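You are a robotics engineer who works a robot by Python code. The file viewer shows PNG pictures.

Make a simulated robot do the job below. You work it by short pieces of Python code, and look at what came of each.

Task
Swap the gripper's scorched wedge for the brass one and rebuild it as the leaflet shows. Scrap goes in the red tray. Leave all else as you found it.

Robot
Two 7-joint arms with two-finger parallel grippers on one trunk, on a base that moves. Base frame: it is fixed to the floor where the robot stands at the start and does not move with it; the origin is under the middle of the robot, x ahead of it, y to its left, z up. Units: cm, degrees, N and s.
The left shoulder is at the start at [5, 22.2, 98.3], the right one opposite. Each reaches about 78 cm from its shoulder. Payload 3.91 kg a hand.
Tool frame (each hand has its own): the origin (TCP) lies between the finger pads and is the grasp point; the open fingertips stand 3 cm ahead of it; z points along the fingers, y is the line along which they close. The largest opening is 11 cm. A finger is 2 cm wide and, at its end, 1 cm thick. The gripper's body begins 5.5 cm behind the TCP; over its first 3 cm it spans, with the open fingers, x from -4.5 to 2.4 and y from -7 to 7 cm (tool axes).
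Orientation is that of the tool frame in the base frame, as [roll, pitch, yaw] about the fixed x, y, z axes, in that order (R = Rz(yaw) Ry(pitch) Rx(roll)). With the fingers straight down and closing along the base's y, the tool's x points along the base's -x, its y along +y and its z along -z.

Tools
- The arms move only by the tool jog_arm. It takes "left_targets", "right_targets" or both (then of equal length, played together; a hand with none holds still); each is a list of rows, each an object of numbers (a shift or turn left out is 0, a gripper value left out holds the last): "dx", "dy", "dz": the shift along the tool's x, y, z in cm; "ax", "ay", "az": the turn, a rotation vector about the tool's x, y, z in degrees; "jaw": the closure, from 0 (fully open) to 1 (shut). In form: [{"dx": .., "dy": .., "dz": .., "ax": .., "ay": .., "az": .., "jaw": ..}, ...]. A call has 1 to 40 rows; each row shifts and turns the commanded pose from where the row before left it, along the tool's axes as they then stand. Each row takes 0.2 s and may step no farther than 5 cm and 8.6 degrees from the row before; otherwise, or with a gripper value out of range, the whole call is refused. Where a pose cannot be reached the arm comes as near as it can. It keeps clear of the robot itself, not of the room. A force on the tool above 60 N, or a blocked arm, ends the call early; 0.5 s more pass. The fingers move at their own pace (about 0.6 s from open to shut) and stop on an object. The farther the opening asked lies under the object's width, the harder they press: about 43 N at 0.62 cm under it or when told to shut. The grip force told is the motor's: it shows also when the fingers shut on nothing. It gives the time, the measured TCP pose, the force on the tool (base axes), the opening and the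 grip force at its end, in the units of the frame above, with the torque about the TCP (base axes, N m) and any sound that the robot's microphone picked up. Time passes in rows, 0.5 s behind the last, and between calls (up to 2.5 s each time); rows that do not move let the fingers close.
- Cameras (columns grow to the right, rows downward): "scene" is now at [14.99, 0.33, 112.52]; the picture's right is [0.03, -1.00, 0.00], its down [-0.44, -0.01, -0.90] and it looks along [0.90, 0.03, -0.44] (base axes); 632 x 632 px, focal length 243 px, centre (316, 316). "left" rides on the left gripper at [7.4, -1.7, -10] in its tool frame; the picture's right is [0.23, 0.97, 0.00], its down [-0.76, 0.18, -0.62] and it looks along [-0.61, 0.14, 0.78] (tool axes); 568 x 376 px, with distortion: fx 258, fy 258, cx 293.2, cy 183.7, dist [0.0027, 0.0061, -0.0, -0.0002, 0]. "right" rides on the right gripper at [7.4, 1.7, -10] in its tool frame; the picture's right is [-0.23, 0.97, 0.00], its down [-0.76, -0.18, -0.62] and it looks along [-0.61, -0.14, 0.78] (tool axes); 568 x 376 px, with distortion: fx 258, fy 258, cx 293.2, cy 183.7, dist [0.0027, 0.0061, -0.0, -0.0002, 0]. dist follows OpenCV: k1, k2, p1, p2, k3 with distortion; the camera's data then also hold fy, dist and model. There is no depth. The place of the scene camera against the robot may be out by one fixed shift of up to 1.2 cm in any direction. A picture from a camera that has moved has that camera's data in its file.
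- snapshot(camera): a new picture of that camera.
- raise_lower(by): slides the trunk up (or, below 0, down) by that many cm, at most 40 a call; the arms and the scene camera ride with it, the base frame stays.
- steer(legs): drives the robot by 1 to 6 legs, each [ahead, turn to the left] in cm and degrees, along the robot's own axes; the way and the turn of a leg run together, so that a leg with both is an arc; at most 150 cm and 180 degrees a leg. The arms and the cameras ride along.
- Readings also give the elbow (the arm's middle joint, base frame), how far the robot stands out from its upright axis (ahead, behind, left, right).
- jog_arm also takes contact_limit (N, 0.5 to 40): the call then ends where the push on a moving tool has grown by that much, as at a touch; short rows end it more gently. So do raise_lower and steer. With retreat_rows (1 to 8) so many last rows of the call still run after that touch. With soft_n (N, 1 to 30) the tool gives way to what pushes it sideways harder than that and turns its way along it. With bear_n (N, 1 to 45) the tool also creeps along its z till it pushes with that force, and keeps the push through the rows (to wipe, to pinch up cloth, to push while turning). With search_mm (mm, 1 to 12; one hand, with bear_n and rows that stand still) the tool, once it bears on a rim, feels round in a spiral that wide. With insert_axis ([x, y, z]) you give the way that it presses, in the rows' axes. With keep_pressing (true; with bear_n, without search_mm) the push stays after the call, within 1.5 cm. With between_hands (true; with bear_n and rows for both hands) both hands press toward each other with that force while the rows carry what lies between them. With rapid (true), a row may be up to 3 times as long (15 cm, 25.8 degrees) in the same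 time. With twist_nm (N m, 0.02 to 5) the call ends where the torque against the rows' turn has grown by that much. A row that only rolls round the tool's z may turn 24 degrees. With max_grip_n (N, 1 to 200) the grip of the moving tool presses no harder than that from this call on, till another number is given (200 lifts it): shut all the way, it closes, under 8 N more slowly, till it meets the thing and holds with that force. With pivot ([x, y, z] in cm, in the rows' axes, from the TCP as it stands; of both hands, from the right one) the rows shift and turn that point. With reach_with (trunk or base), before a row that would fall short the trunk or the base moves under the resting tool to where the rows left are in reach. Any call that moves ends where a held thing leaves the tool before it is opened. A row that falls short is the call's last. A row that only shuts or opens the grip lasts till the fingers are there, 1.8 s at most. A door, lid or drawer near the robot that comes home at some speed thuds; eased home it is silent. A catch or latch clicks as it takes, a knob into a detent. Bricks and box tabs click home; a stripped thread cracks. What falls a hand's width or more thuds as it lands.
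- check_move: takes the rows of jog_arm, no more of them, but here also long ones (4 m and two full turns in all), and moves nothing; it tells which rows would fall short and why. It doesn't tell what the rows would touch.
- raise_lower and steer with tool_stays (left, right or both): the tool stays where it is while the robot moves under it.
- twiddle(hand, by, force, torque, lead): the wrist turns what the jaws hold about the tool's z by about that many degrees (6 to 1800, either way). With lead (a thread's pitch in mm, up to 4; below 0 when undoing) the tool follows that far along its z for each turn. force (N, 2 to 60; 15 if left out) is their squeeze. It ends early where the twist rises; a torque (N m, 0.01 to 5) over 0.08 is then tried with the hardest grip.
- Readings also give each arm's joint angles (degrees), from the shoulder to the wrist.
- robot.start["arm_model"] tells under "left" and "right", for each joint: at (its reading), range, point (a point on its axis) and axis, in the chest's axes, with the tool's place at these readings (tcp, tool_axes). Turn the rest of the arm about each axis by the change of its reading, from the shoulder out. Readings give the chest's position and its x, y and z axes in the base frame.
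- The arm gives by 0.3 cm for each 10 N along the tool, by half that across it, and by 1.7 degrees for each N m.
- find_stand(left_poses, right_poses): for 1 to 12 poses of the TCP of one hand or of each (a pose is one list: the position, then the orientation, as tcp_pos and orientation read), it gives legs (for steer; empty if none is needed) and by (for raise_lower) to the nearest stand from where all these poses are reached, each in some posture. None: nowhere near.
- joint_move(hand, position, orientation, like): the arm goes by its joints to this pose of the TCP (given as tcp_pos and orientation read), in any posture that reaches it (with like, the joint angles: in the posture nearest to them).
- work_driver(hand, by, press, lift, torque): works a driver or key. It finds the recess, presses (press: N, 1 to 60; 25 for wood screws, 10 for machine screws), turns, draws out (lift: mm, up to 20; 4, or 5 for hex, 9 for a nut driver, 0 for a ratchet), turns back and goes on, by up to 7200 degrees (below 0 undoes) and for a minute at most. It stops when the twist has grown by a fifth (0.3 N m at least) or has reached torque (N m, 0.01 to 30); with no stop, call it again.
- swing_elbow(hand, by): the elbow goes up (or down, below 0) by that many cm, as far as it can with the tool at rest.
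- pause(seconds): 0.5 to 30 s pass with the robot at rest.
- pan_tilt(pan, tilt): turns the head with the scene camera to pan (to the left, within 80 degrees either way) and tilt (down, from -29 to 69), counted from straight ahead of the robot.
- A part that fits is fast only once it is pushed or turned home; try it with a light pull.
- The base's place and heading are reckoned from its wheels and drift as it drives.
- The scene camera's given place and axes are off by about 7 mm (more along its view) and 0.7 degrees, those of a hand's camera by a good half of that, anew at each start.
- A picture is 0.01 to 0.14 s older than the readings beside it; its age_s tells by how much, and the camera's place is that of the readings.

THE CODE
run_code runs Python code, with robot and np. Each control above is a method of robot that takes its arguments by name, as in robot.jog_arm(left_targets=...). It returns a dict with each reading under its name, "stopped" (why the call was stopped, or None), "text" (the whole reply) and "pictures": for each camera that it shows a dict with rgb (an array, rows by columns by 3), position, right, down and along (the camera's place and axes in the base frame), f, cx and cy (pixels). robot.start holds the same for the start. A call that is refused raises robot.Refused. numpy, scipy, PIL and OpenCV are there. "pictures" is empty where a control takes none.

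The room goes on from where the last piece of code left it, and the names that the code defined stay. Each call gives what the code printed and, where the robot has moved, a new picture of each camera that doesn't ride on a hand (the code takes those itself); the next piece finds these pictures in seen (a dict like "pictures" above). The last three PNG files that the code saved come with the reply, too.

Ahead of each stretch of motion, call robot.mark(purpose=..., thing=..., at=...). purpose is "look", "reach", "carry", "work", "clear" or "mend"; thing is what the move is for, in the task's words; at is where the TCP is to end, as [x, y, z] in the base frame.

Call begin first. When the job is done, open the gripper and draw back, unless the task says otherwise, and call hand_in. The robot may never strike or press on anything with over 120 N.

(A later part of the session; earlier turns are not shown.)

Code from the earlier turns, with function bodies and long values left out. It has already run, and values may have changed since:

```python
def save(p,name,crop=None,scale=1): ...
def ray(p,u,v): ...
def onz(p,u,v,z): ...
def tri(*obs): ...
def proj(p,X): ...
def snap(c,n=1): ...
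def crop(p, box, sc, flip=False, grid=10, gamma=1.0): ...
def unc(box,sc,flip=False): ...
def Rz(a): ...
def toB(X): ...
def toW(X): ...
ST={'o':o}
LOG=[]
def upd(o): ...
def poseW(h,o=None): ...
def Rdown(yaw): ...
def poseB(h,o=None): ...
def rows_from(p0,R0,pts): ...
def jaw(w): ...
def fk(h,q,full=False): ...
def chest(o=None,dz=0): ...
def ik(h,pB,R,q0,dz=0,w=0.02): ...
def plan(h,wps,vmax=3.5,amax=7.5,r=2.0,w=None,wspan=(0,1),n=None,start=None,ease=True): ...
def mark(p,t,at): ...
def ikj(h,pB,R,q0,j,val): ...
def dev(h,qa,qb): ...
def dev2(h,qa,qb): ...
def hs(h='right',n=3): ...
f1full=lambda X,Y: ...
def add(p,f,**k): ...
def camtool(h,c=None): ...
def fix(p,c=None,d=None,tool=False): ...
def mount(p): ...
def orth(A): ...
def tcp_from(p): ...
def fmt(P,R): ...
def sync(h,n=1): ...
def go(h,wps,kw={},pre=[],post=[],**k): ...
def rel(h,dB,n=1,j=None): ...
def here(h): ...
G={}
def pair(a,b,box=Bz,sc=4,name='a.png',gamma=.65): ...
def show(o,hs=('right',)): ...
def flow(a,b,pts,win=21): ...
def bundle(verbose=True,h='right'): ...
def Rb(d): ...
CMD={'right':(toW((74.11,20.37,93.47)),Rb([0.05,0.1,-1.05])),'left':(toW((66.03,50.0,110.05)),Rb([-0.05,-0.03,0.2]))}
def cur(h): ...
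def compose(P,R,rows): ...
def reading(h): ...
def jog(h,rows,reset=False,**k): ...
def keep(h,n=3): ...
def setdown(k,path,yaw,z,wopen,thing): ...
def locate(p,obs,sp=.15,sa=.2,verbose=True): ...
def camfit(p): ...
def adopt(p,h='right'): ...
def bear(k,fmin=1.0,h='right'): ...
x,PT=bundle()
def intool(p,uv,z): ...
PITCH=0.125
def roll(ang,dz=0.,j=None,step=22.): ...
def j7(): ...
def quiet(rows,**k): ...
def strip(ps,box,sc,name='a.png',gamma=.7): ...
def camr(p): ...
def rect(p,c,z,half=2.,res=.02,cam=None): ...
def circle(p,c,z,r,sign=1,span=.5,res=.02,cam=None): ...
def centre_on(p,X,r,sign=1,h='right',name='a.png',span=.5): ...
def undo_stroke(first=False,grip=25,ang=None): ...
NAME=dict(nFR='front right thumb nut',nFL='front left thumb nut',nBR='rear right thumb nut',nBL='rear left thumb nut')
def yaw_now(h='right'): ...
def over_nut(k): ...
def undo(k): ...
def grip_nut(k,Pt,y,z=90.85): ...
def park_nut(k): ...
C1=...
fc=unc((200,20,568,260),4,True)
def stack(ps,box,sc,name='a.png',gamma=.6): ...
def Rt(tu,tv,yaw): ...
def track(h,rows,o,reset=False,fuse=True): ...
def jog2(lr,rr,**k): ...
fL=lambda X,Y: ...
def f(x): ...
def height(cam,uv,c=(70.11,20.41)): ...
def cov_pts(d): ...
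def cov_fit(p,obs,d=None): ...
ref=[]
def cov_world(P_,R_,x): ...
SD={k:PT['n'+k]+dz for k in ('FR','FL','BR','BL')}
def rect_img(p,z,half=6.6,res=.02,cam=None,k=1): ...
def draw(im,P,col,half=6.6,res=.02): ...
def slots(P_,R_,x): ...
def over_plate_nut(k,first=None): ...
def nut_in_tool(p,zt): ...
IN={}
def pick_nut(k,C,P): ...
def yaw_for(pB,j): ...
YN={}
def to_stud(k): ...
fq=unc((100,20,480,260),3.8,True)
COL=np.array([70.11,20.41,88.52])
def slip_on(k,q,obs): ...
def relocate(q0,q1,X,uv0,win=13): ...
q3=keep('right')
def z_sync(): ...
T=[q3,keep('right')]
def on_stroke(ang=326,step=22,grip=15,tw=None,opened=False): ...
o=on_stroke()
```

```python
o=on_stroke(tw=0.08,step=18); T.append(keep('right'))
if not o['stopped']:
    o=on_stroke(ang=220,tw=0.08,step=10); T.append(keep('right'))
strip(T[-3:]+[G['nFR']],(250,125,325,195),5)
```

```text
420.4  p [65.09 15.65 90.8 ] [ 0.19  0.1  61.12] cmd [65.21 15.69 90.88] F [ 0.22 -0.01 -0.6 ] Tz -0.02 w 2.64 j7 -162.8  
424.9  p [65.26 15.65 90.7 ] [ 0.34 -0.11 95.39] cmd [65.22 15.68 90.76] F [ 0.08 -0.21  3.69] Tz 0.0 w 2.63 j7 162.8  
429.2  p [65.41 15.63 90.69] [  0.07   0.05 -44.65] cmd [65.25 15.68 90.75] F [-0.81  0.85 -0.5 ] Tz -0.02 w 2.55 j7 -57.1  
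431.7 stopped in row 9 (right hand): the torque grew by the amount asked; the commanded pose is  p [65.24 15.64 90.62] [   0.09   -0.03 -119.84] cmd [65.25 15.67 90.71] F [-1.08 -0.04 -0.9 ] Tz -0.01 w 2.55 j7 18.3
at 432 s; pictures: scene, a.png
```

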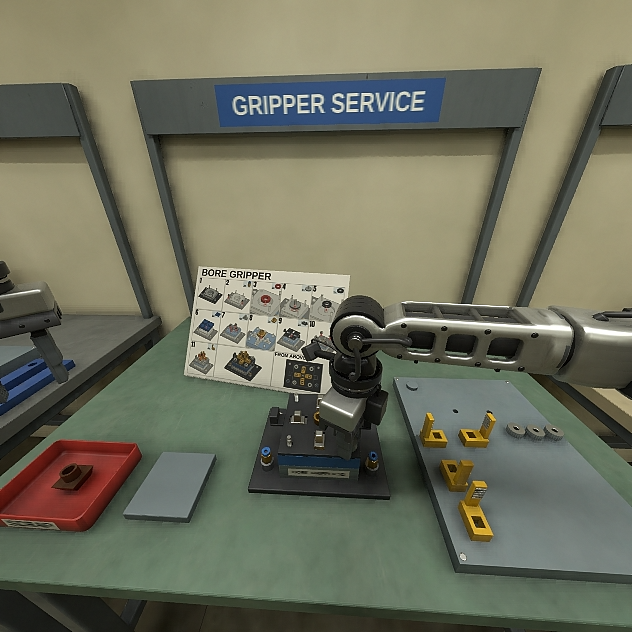

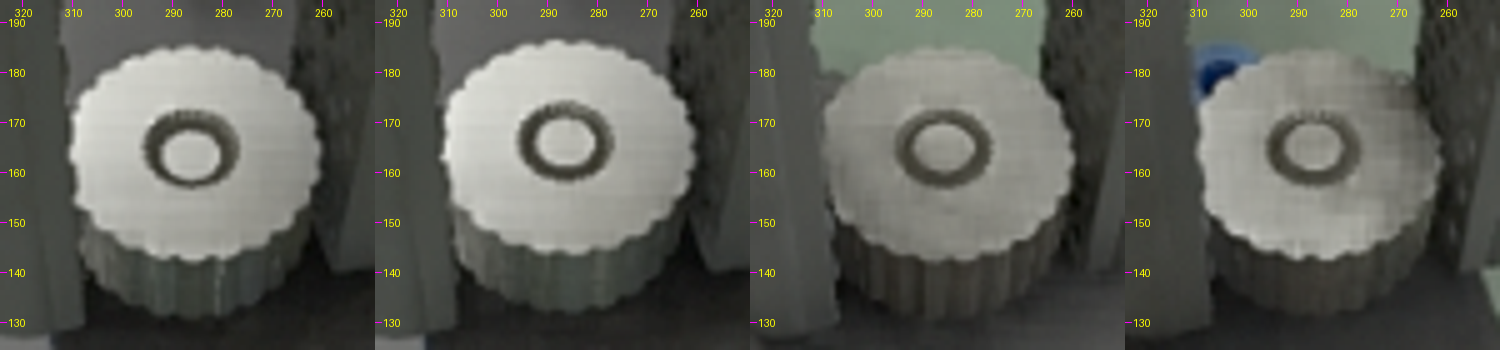

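```python
a0=j7()
o=quiet([dict(az=1.5,jaw=1.0)]+[dict(az=1.5)]*15,twist_nm=0.2,max_grip_n=30); print(j7()-a0,o['stopped'],[l for l in o['text'].split('\n') if 'sound' in l or 'crack' in l or 'heard' in l])
T.append(keep('right')); strip(T[-2:]+[G['nFR']],(250,125,325,195),6)
```

```text
436.3  p [65.2  15.67 90.65] [   0.02    0.02 -143.43] cmd [65.24 15.67 90.7 ] F [-2.79 -0.36  1.1 ] Tz 0.03 w 2.53 j7 41.9  
23.599999999999998 None []
at 436 s; pictures: scene, a.png
```

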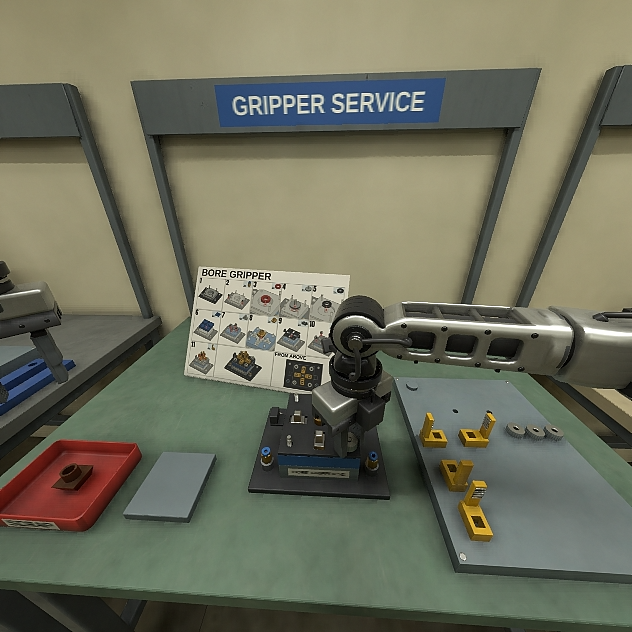

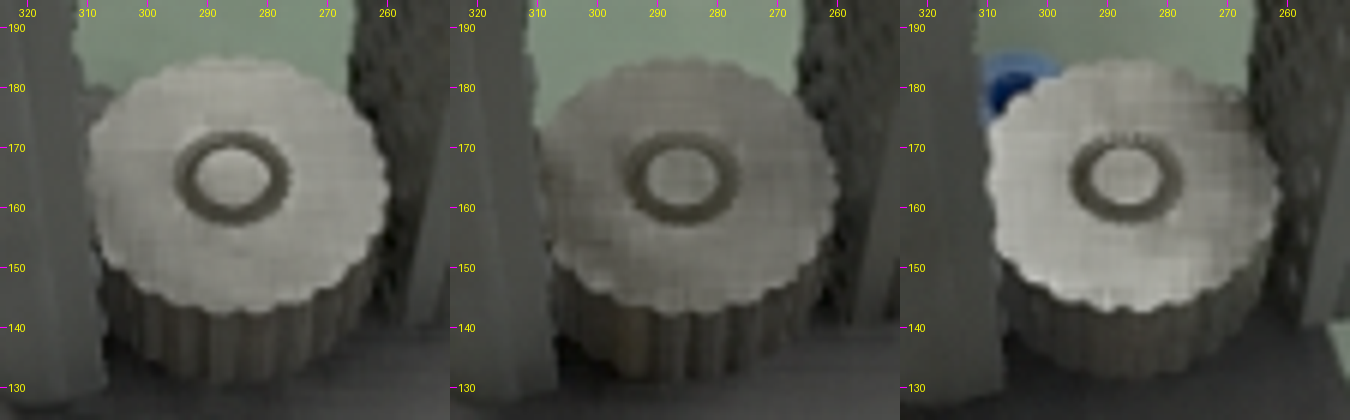

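```python
a0=j7()
o=quiet([dict(az=4.)]*30,twist_nm=0.18); print(j7()-a0,o['stopped'],[l for l in o['text'].split('\n') if 'sound' in l or 'crack' in l or 'heard' in l])
T.append(keep('right')); strip(T[-2:]+[G['nFR']],(250,125,325,195),6)
```

```text
440.8 stopped in row 13 (right hand): the torque grew by the amount asked; the commanded pose is p [65.15 15.69 90.6 ] [ -0.06   0.03 166.32] cmd [65.23 15.68 90.69] F [-1.46  0.34  0.4 ] Tz -0.16 w 2.54 j7 92.2  
50.300000000000004 stopped in row 13 (right hand): the torque grew by the amount asked; the commanded pose is now the measured one []
at 441 s; pictures: scene, a.png
```

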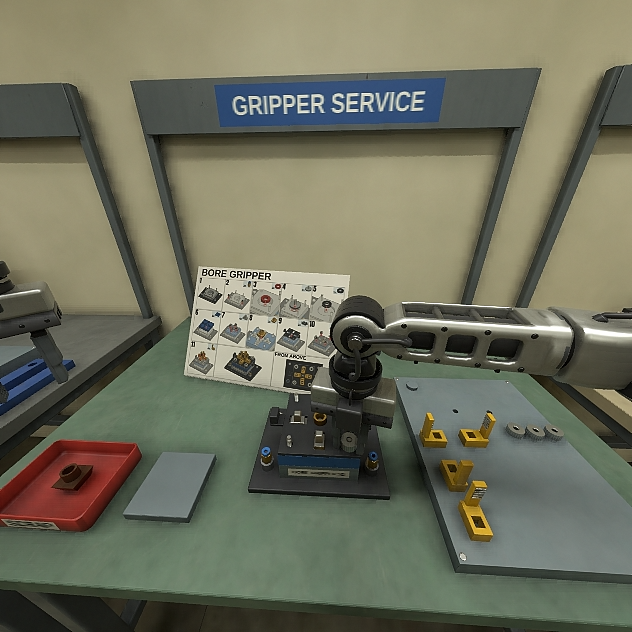

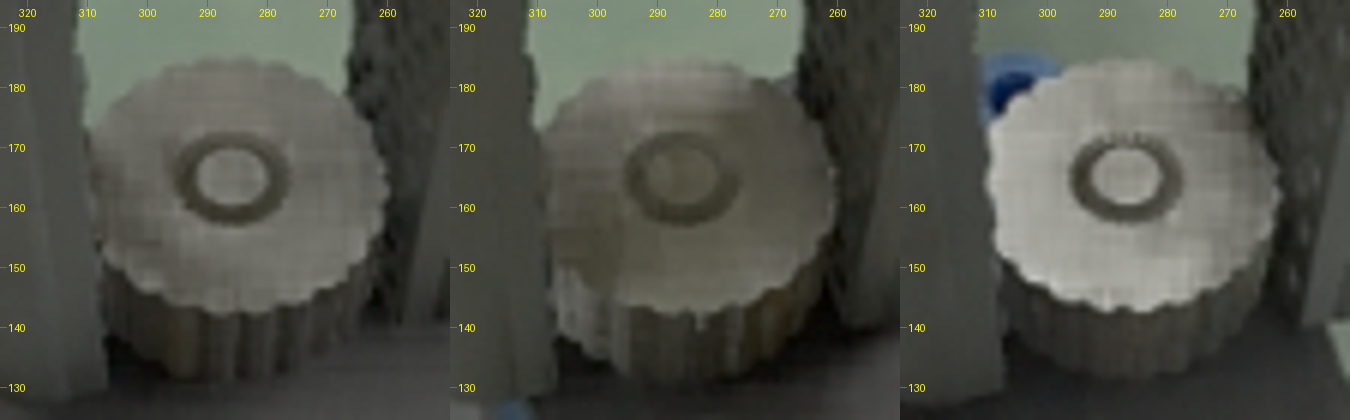

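```python
def snug(target=.22,maxn=8,first=1.5):
    for i in range(maxn):
        a0=j7(); o=quiet([dict(az=first if i==0 else 1.0),{}])
        if o['right_wrist_torque'][2]>target: return True
    return False
print(snug(maxn=4))
```

```text
441.3  p [65.15 15.75 90.59] [ -0.05  -0.04 165.94] cmd [65.23 15.68 90.69] F [ 0.23  0.21 -0.2 ] Tz 0.17 w 2.53 j7 92.7  
441.8  p [65.16 15.72 90.6 ] [  0.01  -0.01 164.68] cmd [65.22 15.68 90.67] F [ 0.14  0.17 -0.2 ] Tz 0.17 w 2.53 j7 93.9  
442.3  p [65.15 15.7  90.61] [ -0.02   0.03 163.84] cmd [65.21 15.68 90.66] F [0.23 0.21 0.3 ] Tz 0.22 w 2.53 j7 94.7  
442.8  p [65.2  15.7  90.62] [ -0.06  -0.   162.67] cmd [65.21 15.69 90.66] F [ 0.26 -0.1   0.7 ] Tz 0.28 w 2.53 j7 95.9  
True
at 443 s; pictures: scene
```

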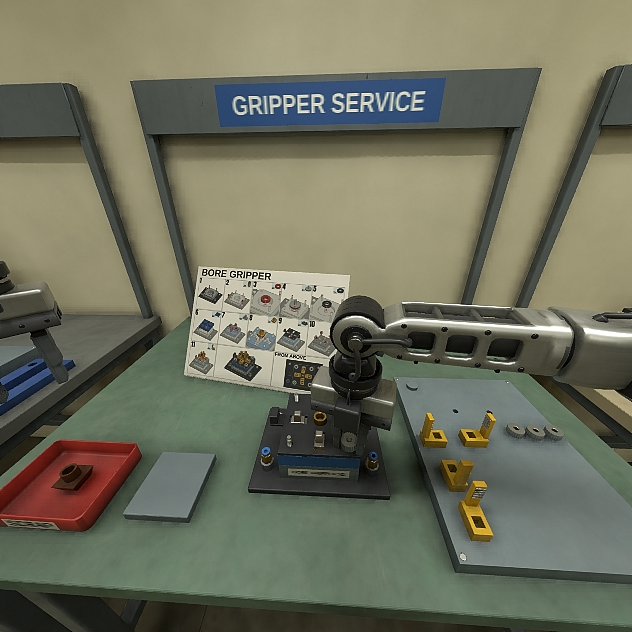

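```python
CMD['right']=(CMD['right'][0],Rb([0,0,fmt(*reading('right'))[1][2]-.3]))
mark('clear',NAME['nFR'],(65.2,15.7,95))
quiet([dict(jaw=jaw(3.7))]); FIN={'nFR':keep('right')}
def to_stud(k):
    t=PT[k]; y=yaw_for((t[0],t[1],92),-160); YN[k]=y; h=here('right'); mark('carry',NAME[k],(t[0],t[1],91.3))
    pre=h[:2]*.88+t[:2]*.12
    go('right',[((h[0],h[1],92.5),-91),((*pre,95.5),-91*.95+y*.05),((t[0],t[1],95.5),y),((t[0],t[1],92.9),y)],r=2,amax=8.3)
    return keep('right')
C,sc,P=over_plate_nut('nBL')
if sc>.9 and pick_nut('nBL',C,P):
    q=to_stud('nBL'); crop(q,(100,20,480,260),3.8,True,gamma=.6).save('a.png'); print(toB(ST['o']['right_elbow']))
```

```text
443.6  p [65.16 15.71 90.51] [ -0.11   0.02 162.17] cmd [65.2  15.69 90.63] F [ 0.48 -0.01  0.2 ] Tz -0.03 w 3.73 j7 96.4  
t 447.9 stopped:  
  right [ 72.21 -16.6   88.17] [  0.24   0.04 -91.28] F [ 0.18  0.08 -0.1 ] T [-0.01 -0.01  0.02] w 3.73 g 0.0 [ 86  61 -90  87 -92  86 -63]
   cmd [ 72.37 -16.65  88.26] [  0.02  -0.   -91.03]
nut at [ 72.36 -16.52  84.15] score 0.9999953720412132 hand [ 72.2  -16.58  88.06]
t 450.3 stopped:  {'right_mean force': array([ 0.28, -0.26,  0.2 ])}
  right [ 72.43 -16.53  86.12] [  0.17   0.02 -91.28] F [ 0.    0.98 -0.2 ] T [0.   0.   0.03] w 2.56 g 16.8 [ 84  60 -91  86 -93  83 -63]
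   cmd [ 72.37 -16.52  86.01] [  0.01  -0.   -91.03]
in tool [ 0.04 -0.    1.92] 0.9999911021602025
t 455.2 stopped:  
  right [75.16 25.14 93.26] [ 0.35 -0.21 39.94] F [ 0.3   0.57 -1.1 ] T [ 0.01  0.03 -0.02] w 2.56 g 16.3 [  91   -2  -87   58  -91   92 -160]
   cmd [74.96 25.12 92.95] [ 0.04 -0.02 40.  ]
[ 59.08   0.89 110.78]
at 455 s; pictures: scene, a.png
```

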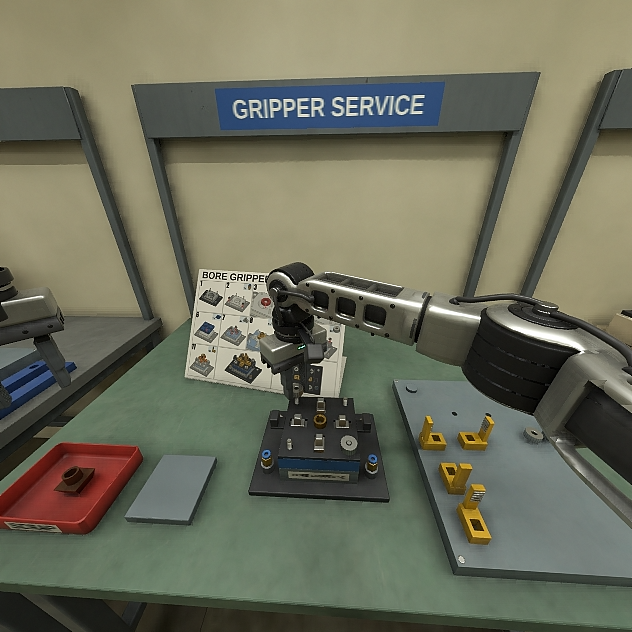

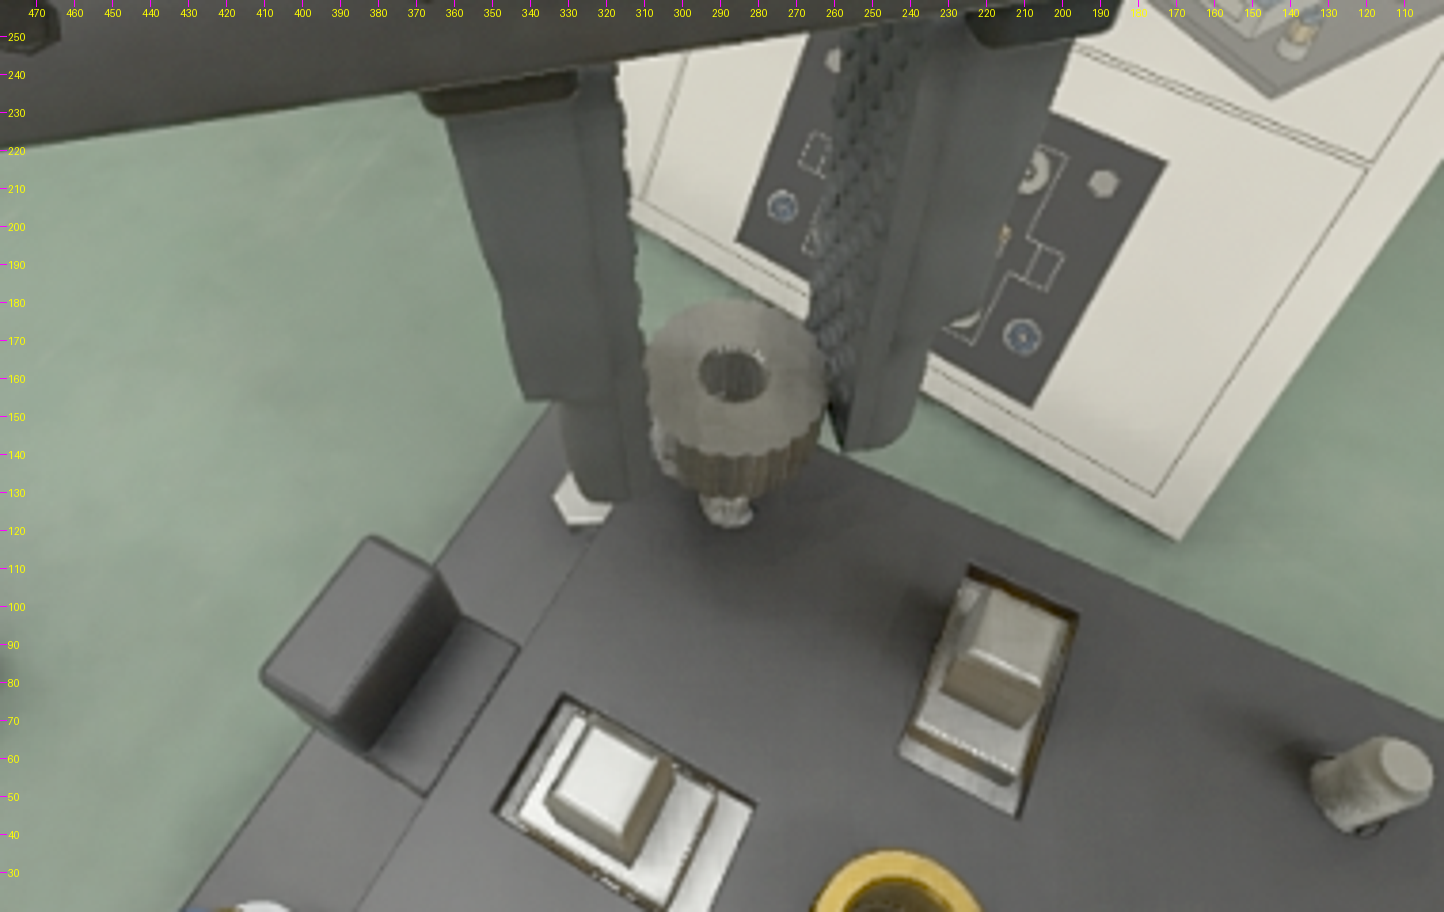

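```python
POST=dict(R=ref[0][0],L=ref[1][0],B=ref[2][0],F=toB(onz(camfit(C1),*fc(495,912),89.05)))
def stud_off(k,q,foot,obs):
    P_,R_=locate(q,obs); z=toB(P_)[2]
    a=toB(R_.apply(intool(q,fq(*foot),z-87.47)-[.44,0,0]-[IN[k][0],IN[k][1],0]))[:2]
    b=(SD[k[1:]]-toB(P_+R_.apply([IN[k][0],IN[k][1],3.2])))[:2]
    print('by foot',a,'by others',b); return (a+b)/2,z
def seat_nut(k,d,z):
    dzz=-(z-(89.05+IN[k][2]+1.5+.2))
    quiet(rel('right',(d[0],d[1],min(dzz,0)),2)+[{}],max_grip_n=22)
    o=upd(robot.jog_arm(right_targets=[{}]*3,bear_n=5,search_mm=3)); show(o)
    P,R=CMD['right']; CMD['right']=(reading('right')[0],R); print(toB(o['right_elbow']))
    return o
d,z=stud_off('nBL',q,(727,526),[(SD['BR'],fq(1406,768)),(POST['L'],fq(603,772)),(POST['B'],fq(1010,630))])
o=seat_nut('nBL',d,z); T=[keep('right')]; strip(T+[q3],(250,125,325,195),6)
```

```text
fit [75.03 24.94 93.18] [ 0.41 -0.22 39.9 ] res [ 0.3  0.   0.2  0.  -0.6 -0.1]
by foot [-0.09  0.18] by others [-0.05  0.17]
455.9  p [75.02 25.17 92.54] [ 0.11  0.01 39.93] cmd [74.91 25.27 92.45] F [ 0.52  0.56 -0.7 ] Tz 0.0 w 2.55 j7 -159.9  
t 473.8 stopped:  {'right_mean force': array([ 0.25, -0.12,  3.68]), 'the right tool went since the first touch': [0.03, 0.02, -0.06]}
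  right [74.92 25.18 91.52] [-0.01  0.   41.47] F [2.53 3.19 3.6 ] T [-0.13 -0.13 -0.03] w 2.55 g 20.0 [  89   -2  -89   58  -91   91 -161]
[ 59.02   1.17 110.08]
at 474 s; pictures: scene, a.png
```

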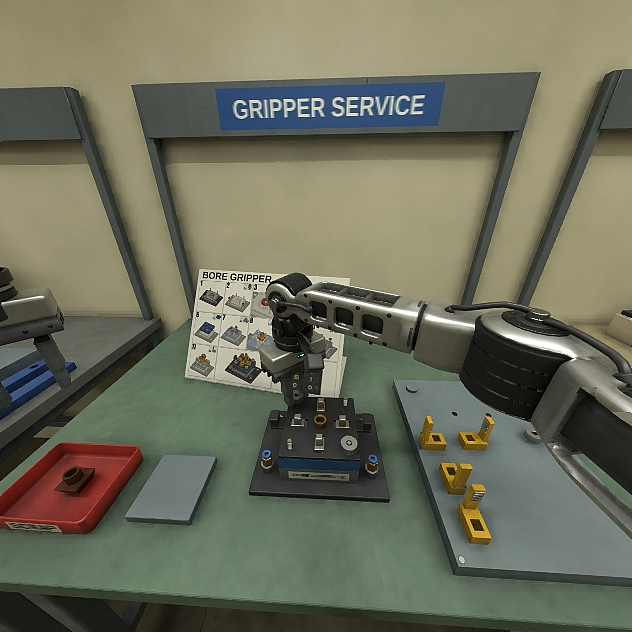

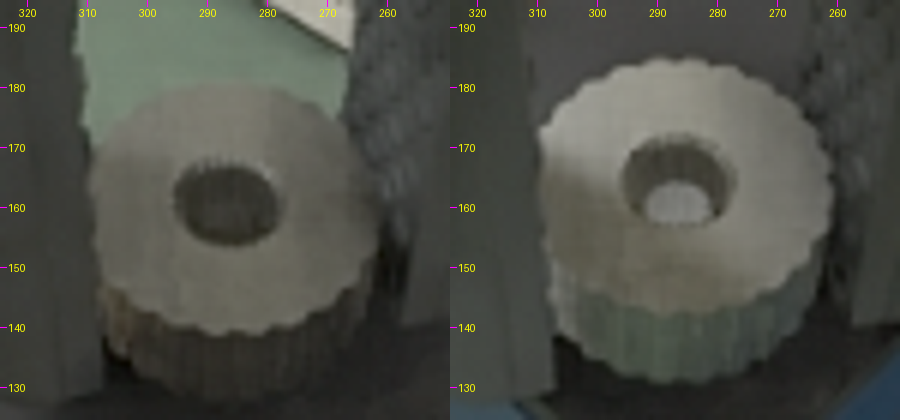

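```python
def run_down(k,pre=0.):
    global T
    mark('work',NAME[k],here('right'))
    CMD['right']=(CMD['right'][0],Rb([0,0,fmt(*reading('right'))[1][2]]))
    a=163-j7(); z0=toB(reading('right')[0])[2]
    o=quiet(([dict(dz=pre)] if pre else [])+roll(a,PITCH*a/360,step=20)+[{},{}],twist_nm=0.2); T=[keep('right')]
    if o['stopped']: return False
    quiet([dict(jaw=jaw(3.6)),dict(dz=-.12)]+roll(-163-j7())+[dict(jaw=1.0)]+roll(326,PITCH*326/360)+[{},{}],max_grip_n=15); T.append(keep('right'))
    o=on_stroke(); T.append(keep('right'))
    if np.linalg.norm(o['right_mean force'])>12 or abs(o['right_wrist_torque'][2])>.12: return False
    o=on_stroke(tw=.16,step=20); T.append(keep('right'))
    if o['stopped']: return False
    quiet([dict(jaw=jaw(3.6))]+roll(-100-j7())+[dict(jaw=1.0)],max_grip_n=30)
    o=quiet([dict(az=6.)]+[dict(az=12.,dz=.004)]*7+[dict(az=7.)]*3+[dict(az=3.)]*29,twist_nm=.16); T.append(keep('right'))
    print('total',a+3*326+j7()+100)
    return bool(o['stopped'])
ok=run_down('nBL'); print(ok); strip(T,(250,125,325,195),4)
```

```text
477.9  p [75.01 25.14 91.39] [-0.03 -0.2  77.35] cmd [74.96 25.21 91.41] F [1.87 2.35 5.07] Tz 0.01 w 2.55 j7 163.0  
487.5  p [74.92 24.92 91.03] [ 0.27 -0.11 77.09] cmd [74.95 25.17 91.36] F [-1.15 -0.37 -0.06] Tz 0.01 w 2.6 j7 163.2  
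496.3  p [74.94 25.02 91.04] [ 0.09 -0.35 77.32] cmd [74.95 25.14 91.22] F [2.37 1.93 0.  ] Tz 0.02 w 2.57 j7 163.1  
501.5  p [74.93 25.05 90.97] [ 0.21  0.16 43.69] cmd [74.95 25.13 91.18] F [-0.34  0.29  0.6 ] Tz 0.0 w 2.63 j7 -163.3  
505.6  p [74.93 25.07 90.87] [ 0.1  -0.11 77.11] cmd [74.95 25.12 91.04] F [1.78 0.21 0.31] Tz -0.04 w 2.63 j7 163.2  
510.0  p [74.86 25.25 90.87] [  0.06   0.23 -19.42] cmd [74.93 25.14 91.01] F [ 0.82  3.09 -0.3 ] Tz -0.02 w 2.53 j7 -100.1  
516.6 stopped in row 24 (right hand): the torque grew by the amount asked; the commanded pose is p [74.95 25.12 90.83] [  -0.13    0.06 -166.6 ] cmd [74.94 25.14 90.96] F [-0.34  1.27  0.1 ] Tz -0.11 w 2.55 j7 46.9  
total 1449.0
True
at 517 s; pictures: scene, a.png
```

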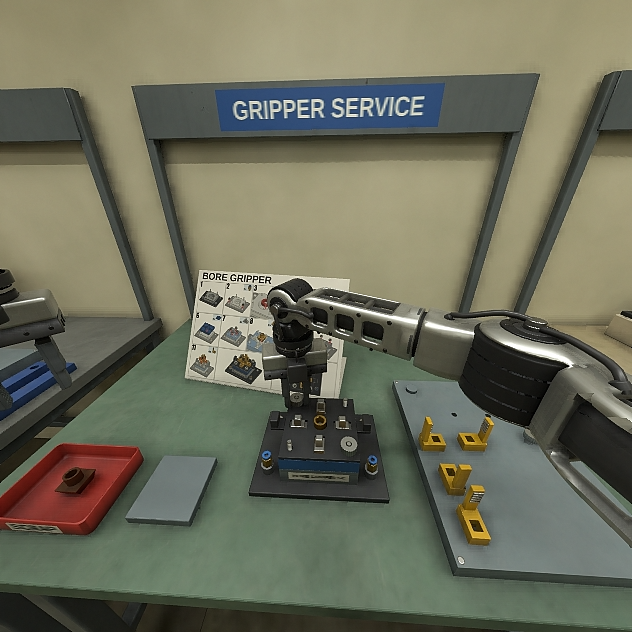

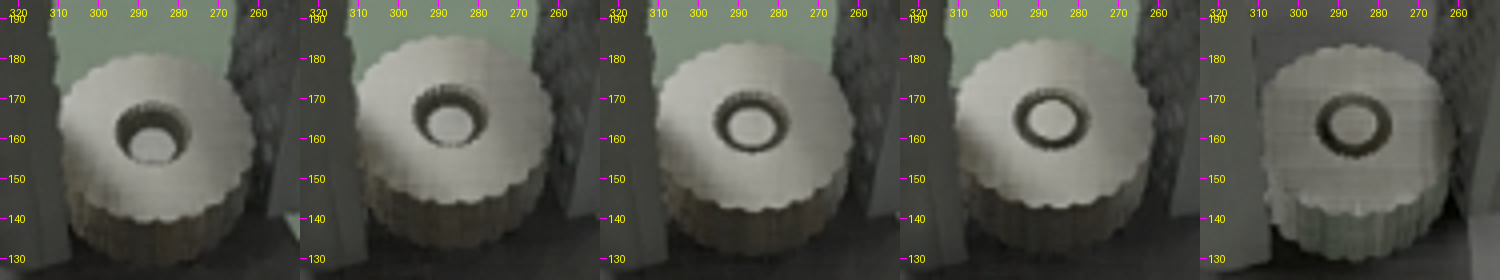

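```python
def snug(target=.22):
    o=quiet([dict(az=1.5)]*3+[{}])
    for i in range(4):
        if o['right_wrist_torque'][2]>target: return True
        o=quiet([dict(az=1.5),{}])
    return o['right_wrist_torque'][2]>target
def leave(k):
    CMD['right']=(CMD['right'][0],Rb([0,0,fmt(*reading('right'))[1][2]-.3])); h=here('right')
    mark('clear',NAME[k],(h[0],h[1],95)); quiet([dict(jaw=jaw(3.7))]); FIN[k]=keep('right')
if snug():
    leave('nBL')
    C,sc,P=over_plate_nut('nFL')
    if sc>.9 and pick_nut('nFL',C,P):
        q=to_stud('nFL'); crop(q,(100,20,480,260),3.8,True,gamma=.6).save('a.png'); print(toB(ST['o']['right_elbow']))
```

```text
517.5  p [75.   25.13 90.9 ] [  -0.1     0.14 -170.36] cmd [74.95 25.14 90.95] F [ 0.36 -0.06  0.1 ] Tz 0.19 w 2.55 j7 50.8  
518.0  p [74.95 25.17 90.79] [  -0.11    0.15 -172.09] cmd [74.95 25.14 90.93] F [-0.22  0.01  0.9 ] Tz 0.22 w 2.55 j7 52.5  
518.5  p [74.94 25.15 90.9 ] [  -0.04    0.09 -173.33] cmd [74.95 25.14 90.92] F [0.16 0.62 0.  ] Tz 0.28 w 2.55 j7 53.8  
519.1  p [74.9  25.08 90.83] [  -0.03    0.13 -173.91] cmd [74.94 25.13 90.91] F [-0.39  0.44  0.21] Tz 0.0 w 3.7 j7 54.4  
t 523.1 stopped:  
  right [ 71.9  -20.02  88.11] [ -0.01   0.32 -91.11] F [ 0.87 -0.49 -0.2 ] T [-0.04 -0.01  0.03] w 3.7 g 0.0 [ 80  64 -83  84 -94  88 -69]
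   cmd [ 72.04 -19.99  88.26] [ -0.01   0.03 -91.02]
nut at [ 72.04 -19.78  84.15] score 0.9999989068869639 hand [ 71.8  -19.95  88.05]
t 525.6 stopped:  {'right_mean force': array([ 0.12,  0.22, -0.29])}
  right [ 72.2  -19.86  86.04] [  0.02   0.23 -91.22] F [0.23 0.21 0.3 ] T [-0.02 -0.04 -0.01] w 2.6 g 21.4 [ 80  63 -86  82 -94  84 -69]
   cmd [ 72.05 -19.78  86.  ] [  0.     0.02 -91.02]
in tool [-0.1   0.    1.86] 0.9999786250402232
t 530.8 stopped:  
  right [65.52 25.11 92.95] [ 0.1  -0.12 61.24] F [-0.13 -0.93 -0.1 ] T [ 0.01  0.01 -0.02] w 2.6 g 21.0 [  88    5  -85   86  -92   94 -160]
   cmd [65.4  25.22 92.92] [ 0.   -0.02 61.45]
[ 58.92  -2.82 109.75]
at 531 s; pictures: scene, a.png
```

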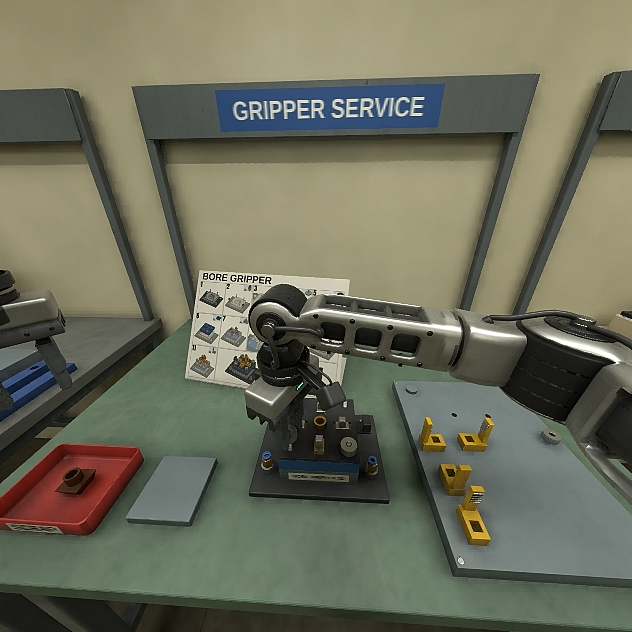

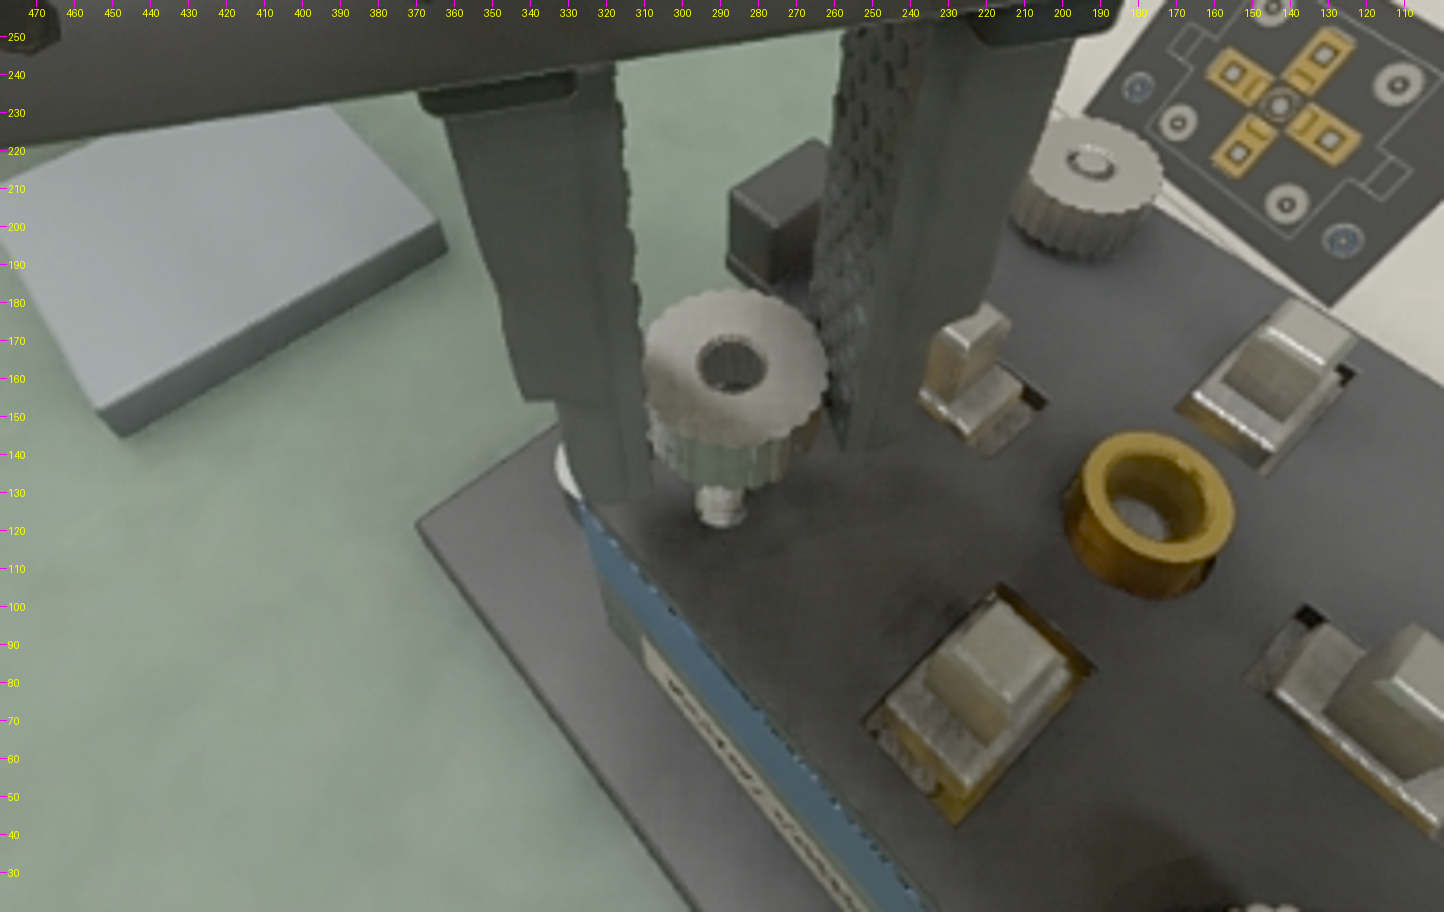

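```python
def seat_nut(k,d,z):
    ztip=89.05+IN[k][2]+1.5; zth=89.55+IN[k][2]
    rows=rel('right',(d[0],d[1],min(ztip+.3-z,0)),1)+[{}]; left=min(z,ztip+.3)-(zth-.45); n=int(np.ceil(left/.17))
    o=quiet(rows+[dict(dz=left/n)]*n+[{},{}],contact_limit=5,max_grip_n=22)
    zn=toB(reading('right')[0])[2]; print('z',zn,'thread at',zth)
    if zn>zth+.5:
        o=upd(robot.jog_arm(right_targets=[{}]*3,bear_n=5,search_mm=3)); show(o)
        CMD['right']=(reading('right')[0],CMD['right'][1]); zn=toB(reading('right')[0])[2]
    return zn<zth+.3
d,z=stud_off('nFL',q,(721,526),[(PT['nBL'],fq(1090,163)),(COL,fq(1158,496)),(POST['F'],fq(1013,650))])
ok=seat_nut('nFL',d,z); print(ok); T=[keep('right')]; strip(T+[q3],(250,125,325,195),6)
```

```text
fit [65.55 25.19 93.05] [ 0.03 -0.08 60.9 ] res [-0.4 -0.4 -0.6  0.4  0.8 -0. ]
by foot [-0.3  0. ] by others [-0.22 -0.04]
533.7 stopped in row 12 (right hand): the force on the tool changed by as much as was asked; the p [65.3  25.2  91.51] [ 0.14 -0.14 61.13] cmd [65.16 25.2  91.52] F [-0.29  0.42  0.2 ] Tz 0.03 w 2.6 j7 -159.7  
z 91.51433472204367 thread at 91.41491925608027
True
at 534 s; pictures: scene, a.png
```

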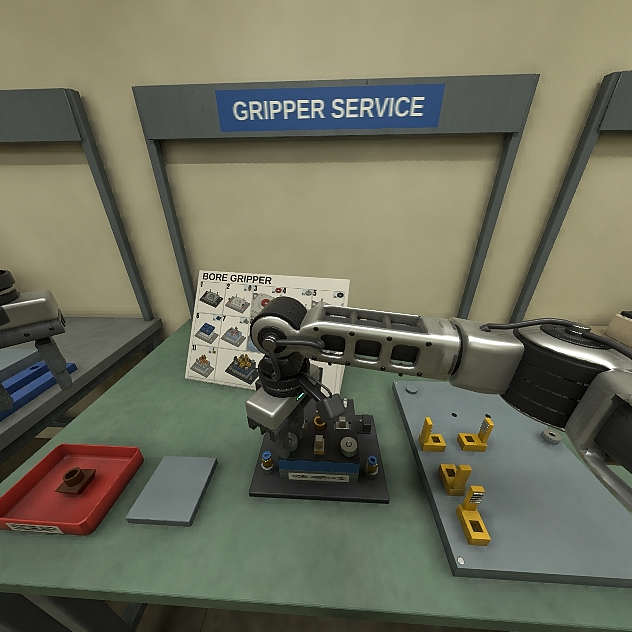

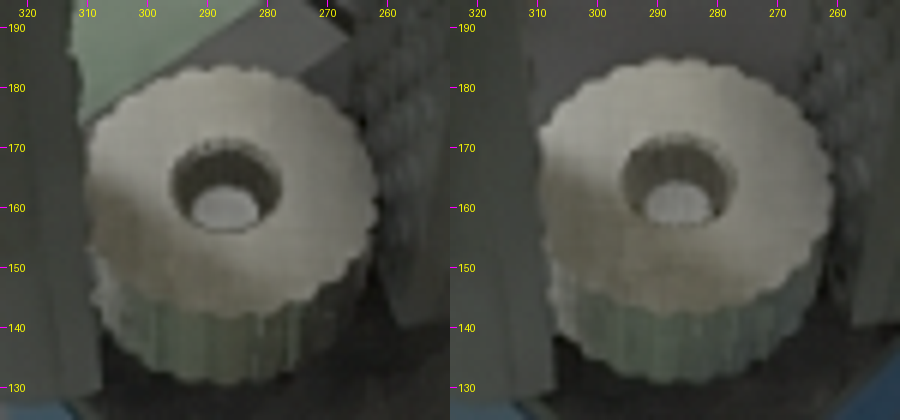

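```python
def snug(target=.22):
    o=quiet([dict(az=1.5)]*4+[{}])
    for i in range(4):
        if o['right_wrist_torque'][2]>target: return True
        o=quiet([dict(az=1.5),{}])
    return o['right_wrist_torque'][2]>target
ok=run_down('nFL',pre=.2); print(ok); strip(T,(250,125,325,195),4,'b.png')
if ok and snug():
    leave('nFL')
    C,sc,P=over_plate_nut('nBR')
    if sc>.9 and pick_nut('nBR',C,P):
        q=to_stud('nBR'); crop(q,(100,20,480,260),3.8,True,gamma=.6).save('a.png'); print(toB(ST['o']['right_elbow']))
```

```text
538.0  p [65.36 25.2  91.32] [-0.12 -0.1  98.45] cmd [65.19 25.2  91.22] F [-0.   -0.66  2.52] Tz 0.03 w 2.6 j7 161.9  
547.0  p [65.43 25.28 91.18] [-0.1  -0.21 97.27] cmd [65.23 25.21 91.22] F [0.17 2.59 0.39] Tz 0.0 w 2.6 j7 163.3  
556.0  p [65.31 25.21 90.98] [-0.01 -0.21 97.48] cmd [65.23 25.21 91.11] F [2.42 3.13 0.25] Tz 0.02 w 2.61 j7 163.0  
561.0  p [65.27 25.18 90.97] [ 0.14 -0.25 63.78] cmd [65.23 25.21 91.09] F [-0.88  0.27  0.4 ] Tz -0.01 w 2.59 j7 -162.2  
565.1  p [65.28 25.28 90.91] [-0.07 -0.03 98.49] cmd [65.24 25.22 90.96] F [0.02 2.38 0.15] Tz 0.02 w 2.54 j7 161.9  
569.3  p [65.33 25.35 90.78] [0.19 0.   0.65] cmd [65.25 25.24 90.94] F [1.1  2.45 0.6 ] Tz -0.02 w 2.54 j7 -99.2  
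575.8 stopped in row 27 (right hand): the torque grew by the amount asked; the commanded pose is p [65.38 25.31 90.72] [   0.04    0.14 -156.01] cmd [65.27 25.25 90.88] F [-0.37  0.6   0.3 ] Tz -0.08 w 2.54 j7 57.3  
total 1458.0
True
576.9  p [65.4  25.36 90.79] [   0.13    0.14 -161.4 ] cmd [65.29 25.26 90.87] F [ 0.45 -0.78 -0.2 ] Tz 0.29 w 2.54 j7 62.6  
577.5  p [65.37 25.28 90.71] [   0.06    0.07 -162.01] cmd [65.3  25.27 90.84] F [0.11 0.29 0.14] Tz 0.01 w 3.73 j7 63.2  
t 581.7 stopped:  
  right [ 72.18 -23.42  88.2 ] [ -0.05   0.1  -91.35] F [-0.13 -0.93 -0.3 ] T [ 0.02  0.01 -0.02] w 3.73 g 0.1 [ 76  64 -77  78 -96  90 -75]
   cmd [ 72.16 -23.43  88.28] [  0.     0.01 -91.03]
nut at [ 72.11 -23.31  84.15] score 0.999997283498034 hand [ 72.19 -23.34  88.18]
t 584.1 stopped:  {'right_mean force': array([-0.48, -0.6 ,  0.15])}
  right [ 72.11 -23.4   85.98] [ -0.01   0.19 -90.85] F [-0.31 -0.03  0.7 ] T [-0.01  0.02 -0.01] w 2.53 g 21.1 [ 74  64 -77  78 -96  86 -76]
   cmd [ 72.1  -23.32  85.99] [ -0.     0.01 -90.99]
in tool [0.16 0.04 1.81] 0.9999902805158296
t 588.9 stopped:  
  right [74.5  15.34 93.05] [-0.31 -0.28 39.23] F [ 0.03 -0.31 -0.5 ] T [0.   0.02 0.  ] w 2.53 g 21.0 [  86   16  -82   76  -96   96 -159]
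   cmd [74.78 15.53 92.92] [-0.04 -0.03 39.26]
[ 58.59  -8.69 109.23]
at 589 s; pictures: scene, b.png, a.png
```

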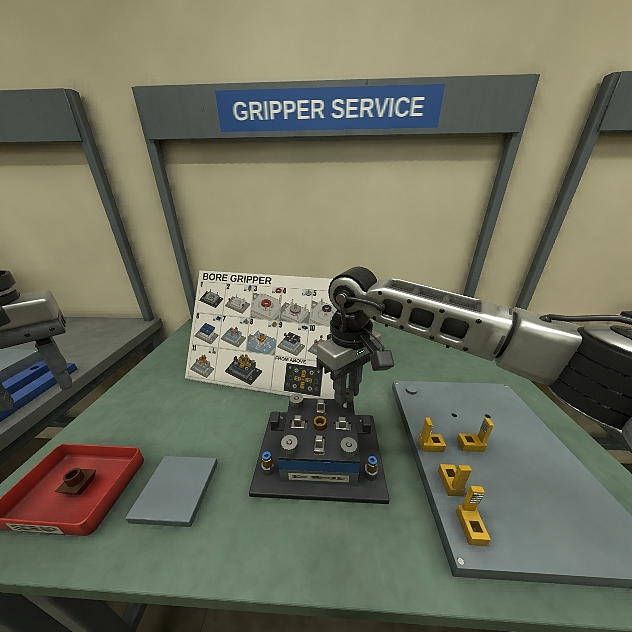

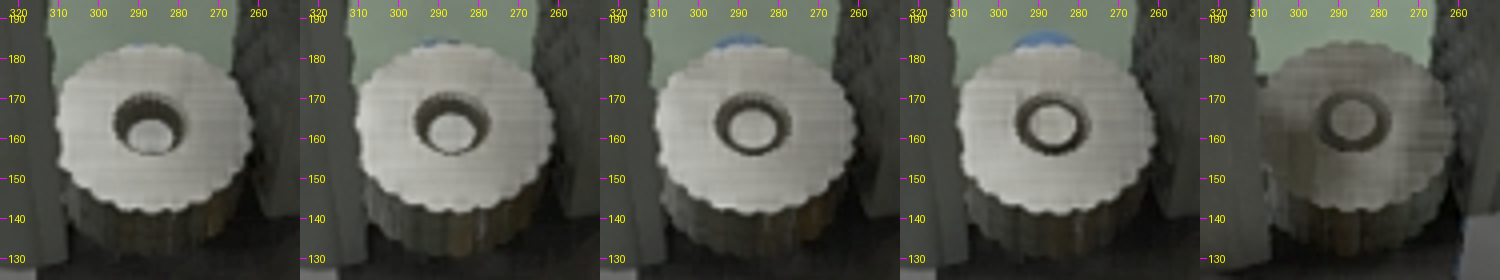

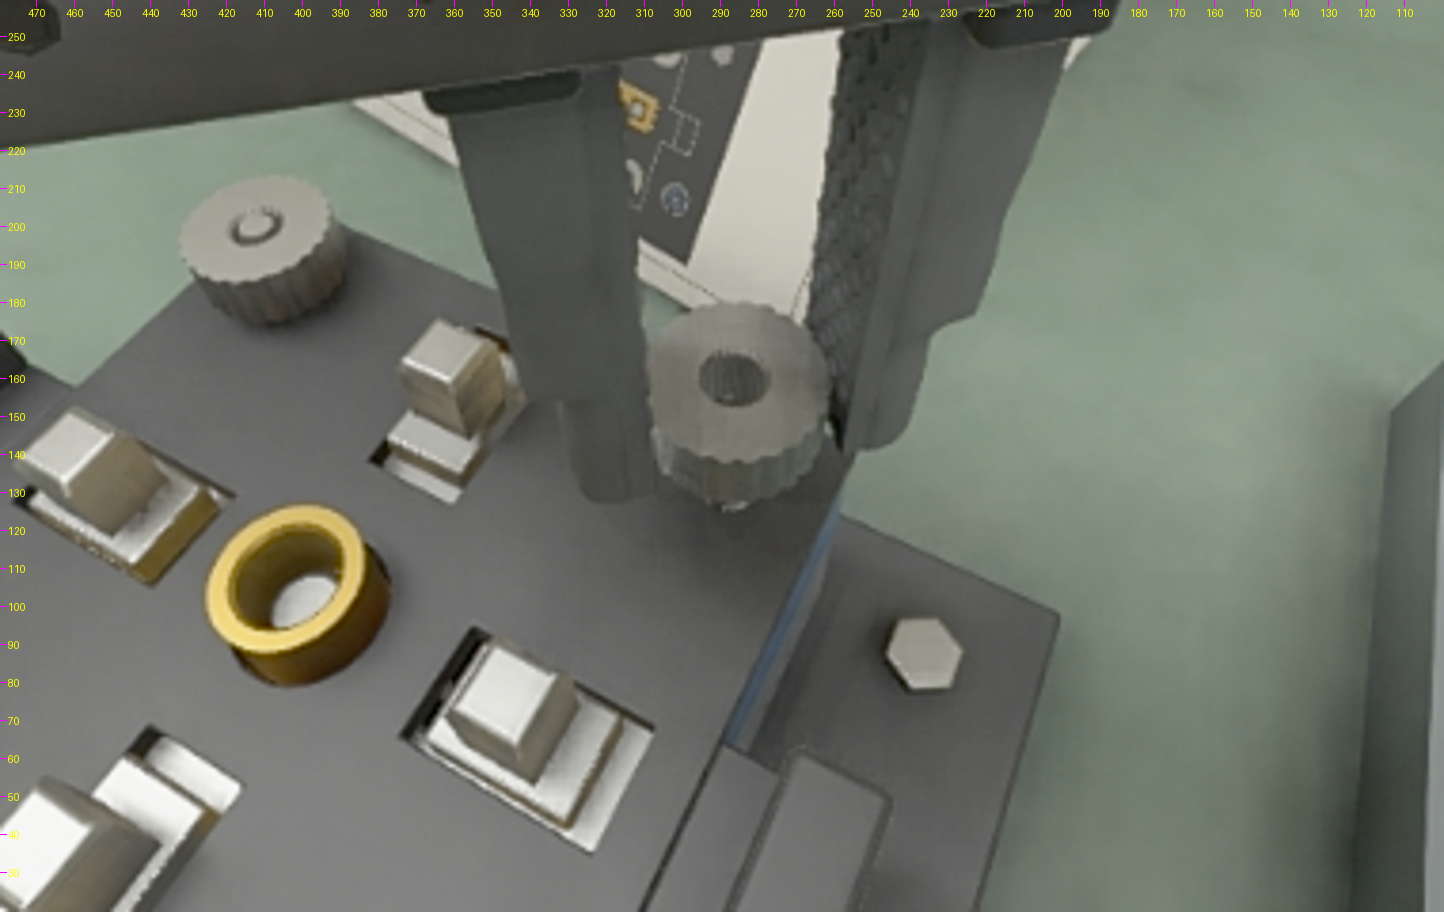

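```python
d,z=stud_off('nBR',q,(731,511),[(PT['nBL'],fq(255,228)),(COL,fq(285,578)),(POST['R'],fq(505,688)),(POST['B'],fq(440,348)),(POST['L'],fq(62,443))])
ok=seat_nut('nBR',d,z); print(ok); T=[keep('right')]; strip(T+[q3],(250,125,325,195),6)
```

```text
fit [74.62 15.3  93.11] [-0.35 -0.28 39.11] res [ 1.   0.   1.9  0.2 -0.3 -0.2 -1.2  0.2 -1.4 -0.2]
by foot [0.32 0.21] by others [0.32 0.33]
590.4 stopped in row 5 (right hand): the force on the tool changed by as much as was asked; the  p [74.94 15.74 92.58] [-0.24 -0.19 39.18] cmd [74.99 15.72 92.6 ] F [-0.16 -0.62 -0.6 ] Tz 0.04 w 2.53 j7 -159.8  
z 92.58447921268262 thread at 91.36329792542173
t 594.8 stopped: stopped in row 3 (right hand): it sank and bears again, or is held from two sides; the commanded pose is now t {'right_mean force': array([-1.23, -0.8 ,  2.95]), 'the right tool went since the first touch': [-0.15, -0.01, -1.04]}
  right [74.77 15.63 91.58] [-0.06  0.04 39.17] F [-0.63 -0.06 -0.2 ] T [-0.01 -0.05  0.  ] w 2.53 g 20.7 [  85   15  -83   75  -96   94 -160]
True
at 595 s; pictures: scene, a.png
```

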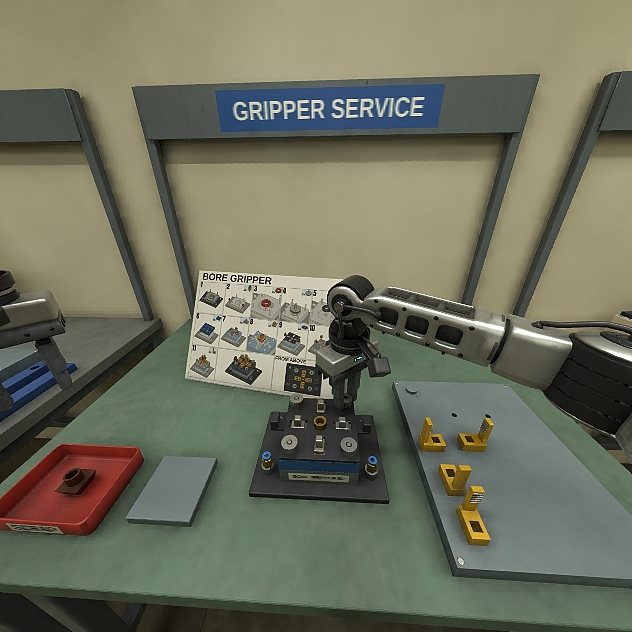

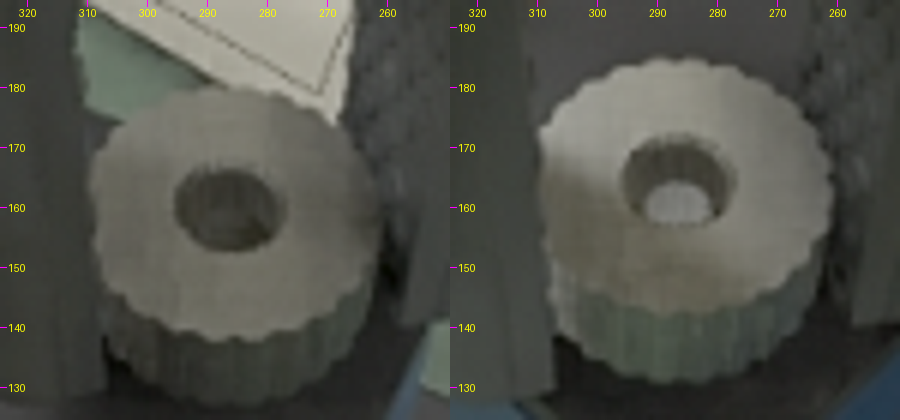

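```python
ok=run_down('nBR',pre=.2); print(ok); strip(T,(250,125,325,195),4,'b.png')
if ok and snug(): leave('nBR')
```

```text
599.0  p [74.84 15.54 91.44] [ 0.15  0.   76.75] cmd [74.82 15.67 91.17] F [-2.19 -0.41  4.02] Tz 0.02 w 2.53 j7 160.8  
608.5  p [74.76 15.64 91.21] [ 0.01  0.11 74.21] cmd [74.81 15.66 91.18] F [-0.23 -0.67  1.76] Tz 0.03 w 2.58 j7 163.4  
617.3  p [74.73 15.63 90.98] [ 0.1   0.13 74.32] cmd [74.8  15.66 91.05] F [-2.51 -0.57  0.83] Tz -0.06 w 2.6 j7 163.3  
622.7  p [74.9  15.7  90.97] [ 0.06  0.04 41.13] cmd [74.81 15.66 91.04] F [1.07 0.8  0.  ] Tz 0.02 w 2.67 j7 -161.8  
626.8  p [74.85 15.63 90.85] [ 0.26 -0.15 76.07] cmd [74.82 15.66 90.92] F [0.2  1.29 1.72] Tz -0.04 w 2.67 j7 161.5  
631.0  p [74.96 15.58 90.81] [  0.06  -0.11 -22.23] cmd [74.84 15.65 90.9 ] F [-0.86 -3.    0.6 ] Tz 0.0 w 2.53 j7 -98.5  
637.3 stopped in row 26 (right hand): the torque grew by the amount asked; the commanded pose is p [74.81 15.58 90.86] [   0.15   -0.17 -175.5 ] cmd [74.83 15.64 90.87] F [-0.16  0.37  0.4 ] Tz -0.14 w 2.53 j7 54.3  
total 1455.1
True
638.3  p [74.79 15.56 90.83] [  0.18  -0.22 179.11] cmd [74.83 15.63 90.86] F [0.14 0.17 0.8 ] Tz 0.26 w 2.53 j7 59.6  
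638.9  p [74.75 15.57 90.82] [ -0.    -0.18 178.59] cmd [74.82 15.62 90.86] F [ 0.39 -0.37  0.17] Tz 0.0 w 3.74 j7 60.1
at 639 s; pictures: scene, b.png
```

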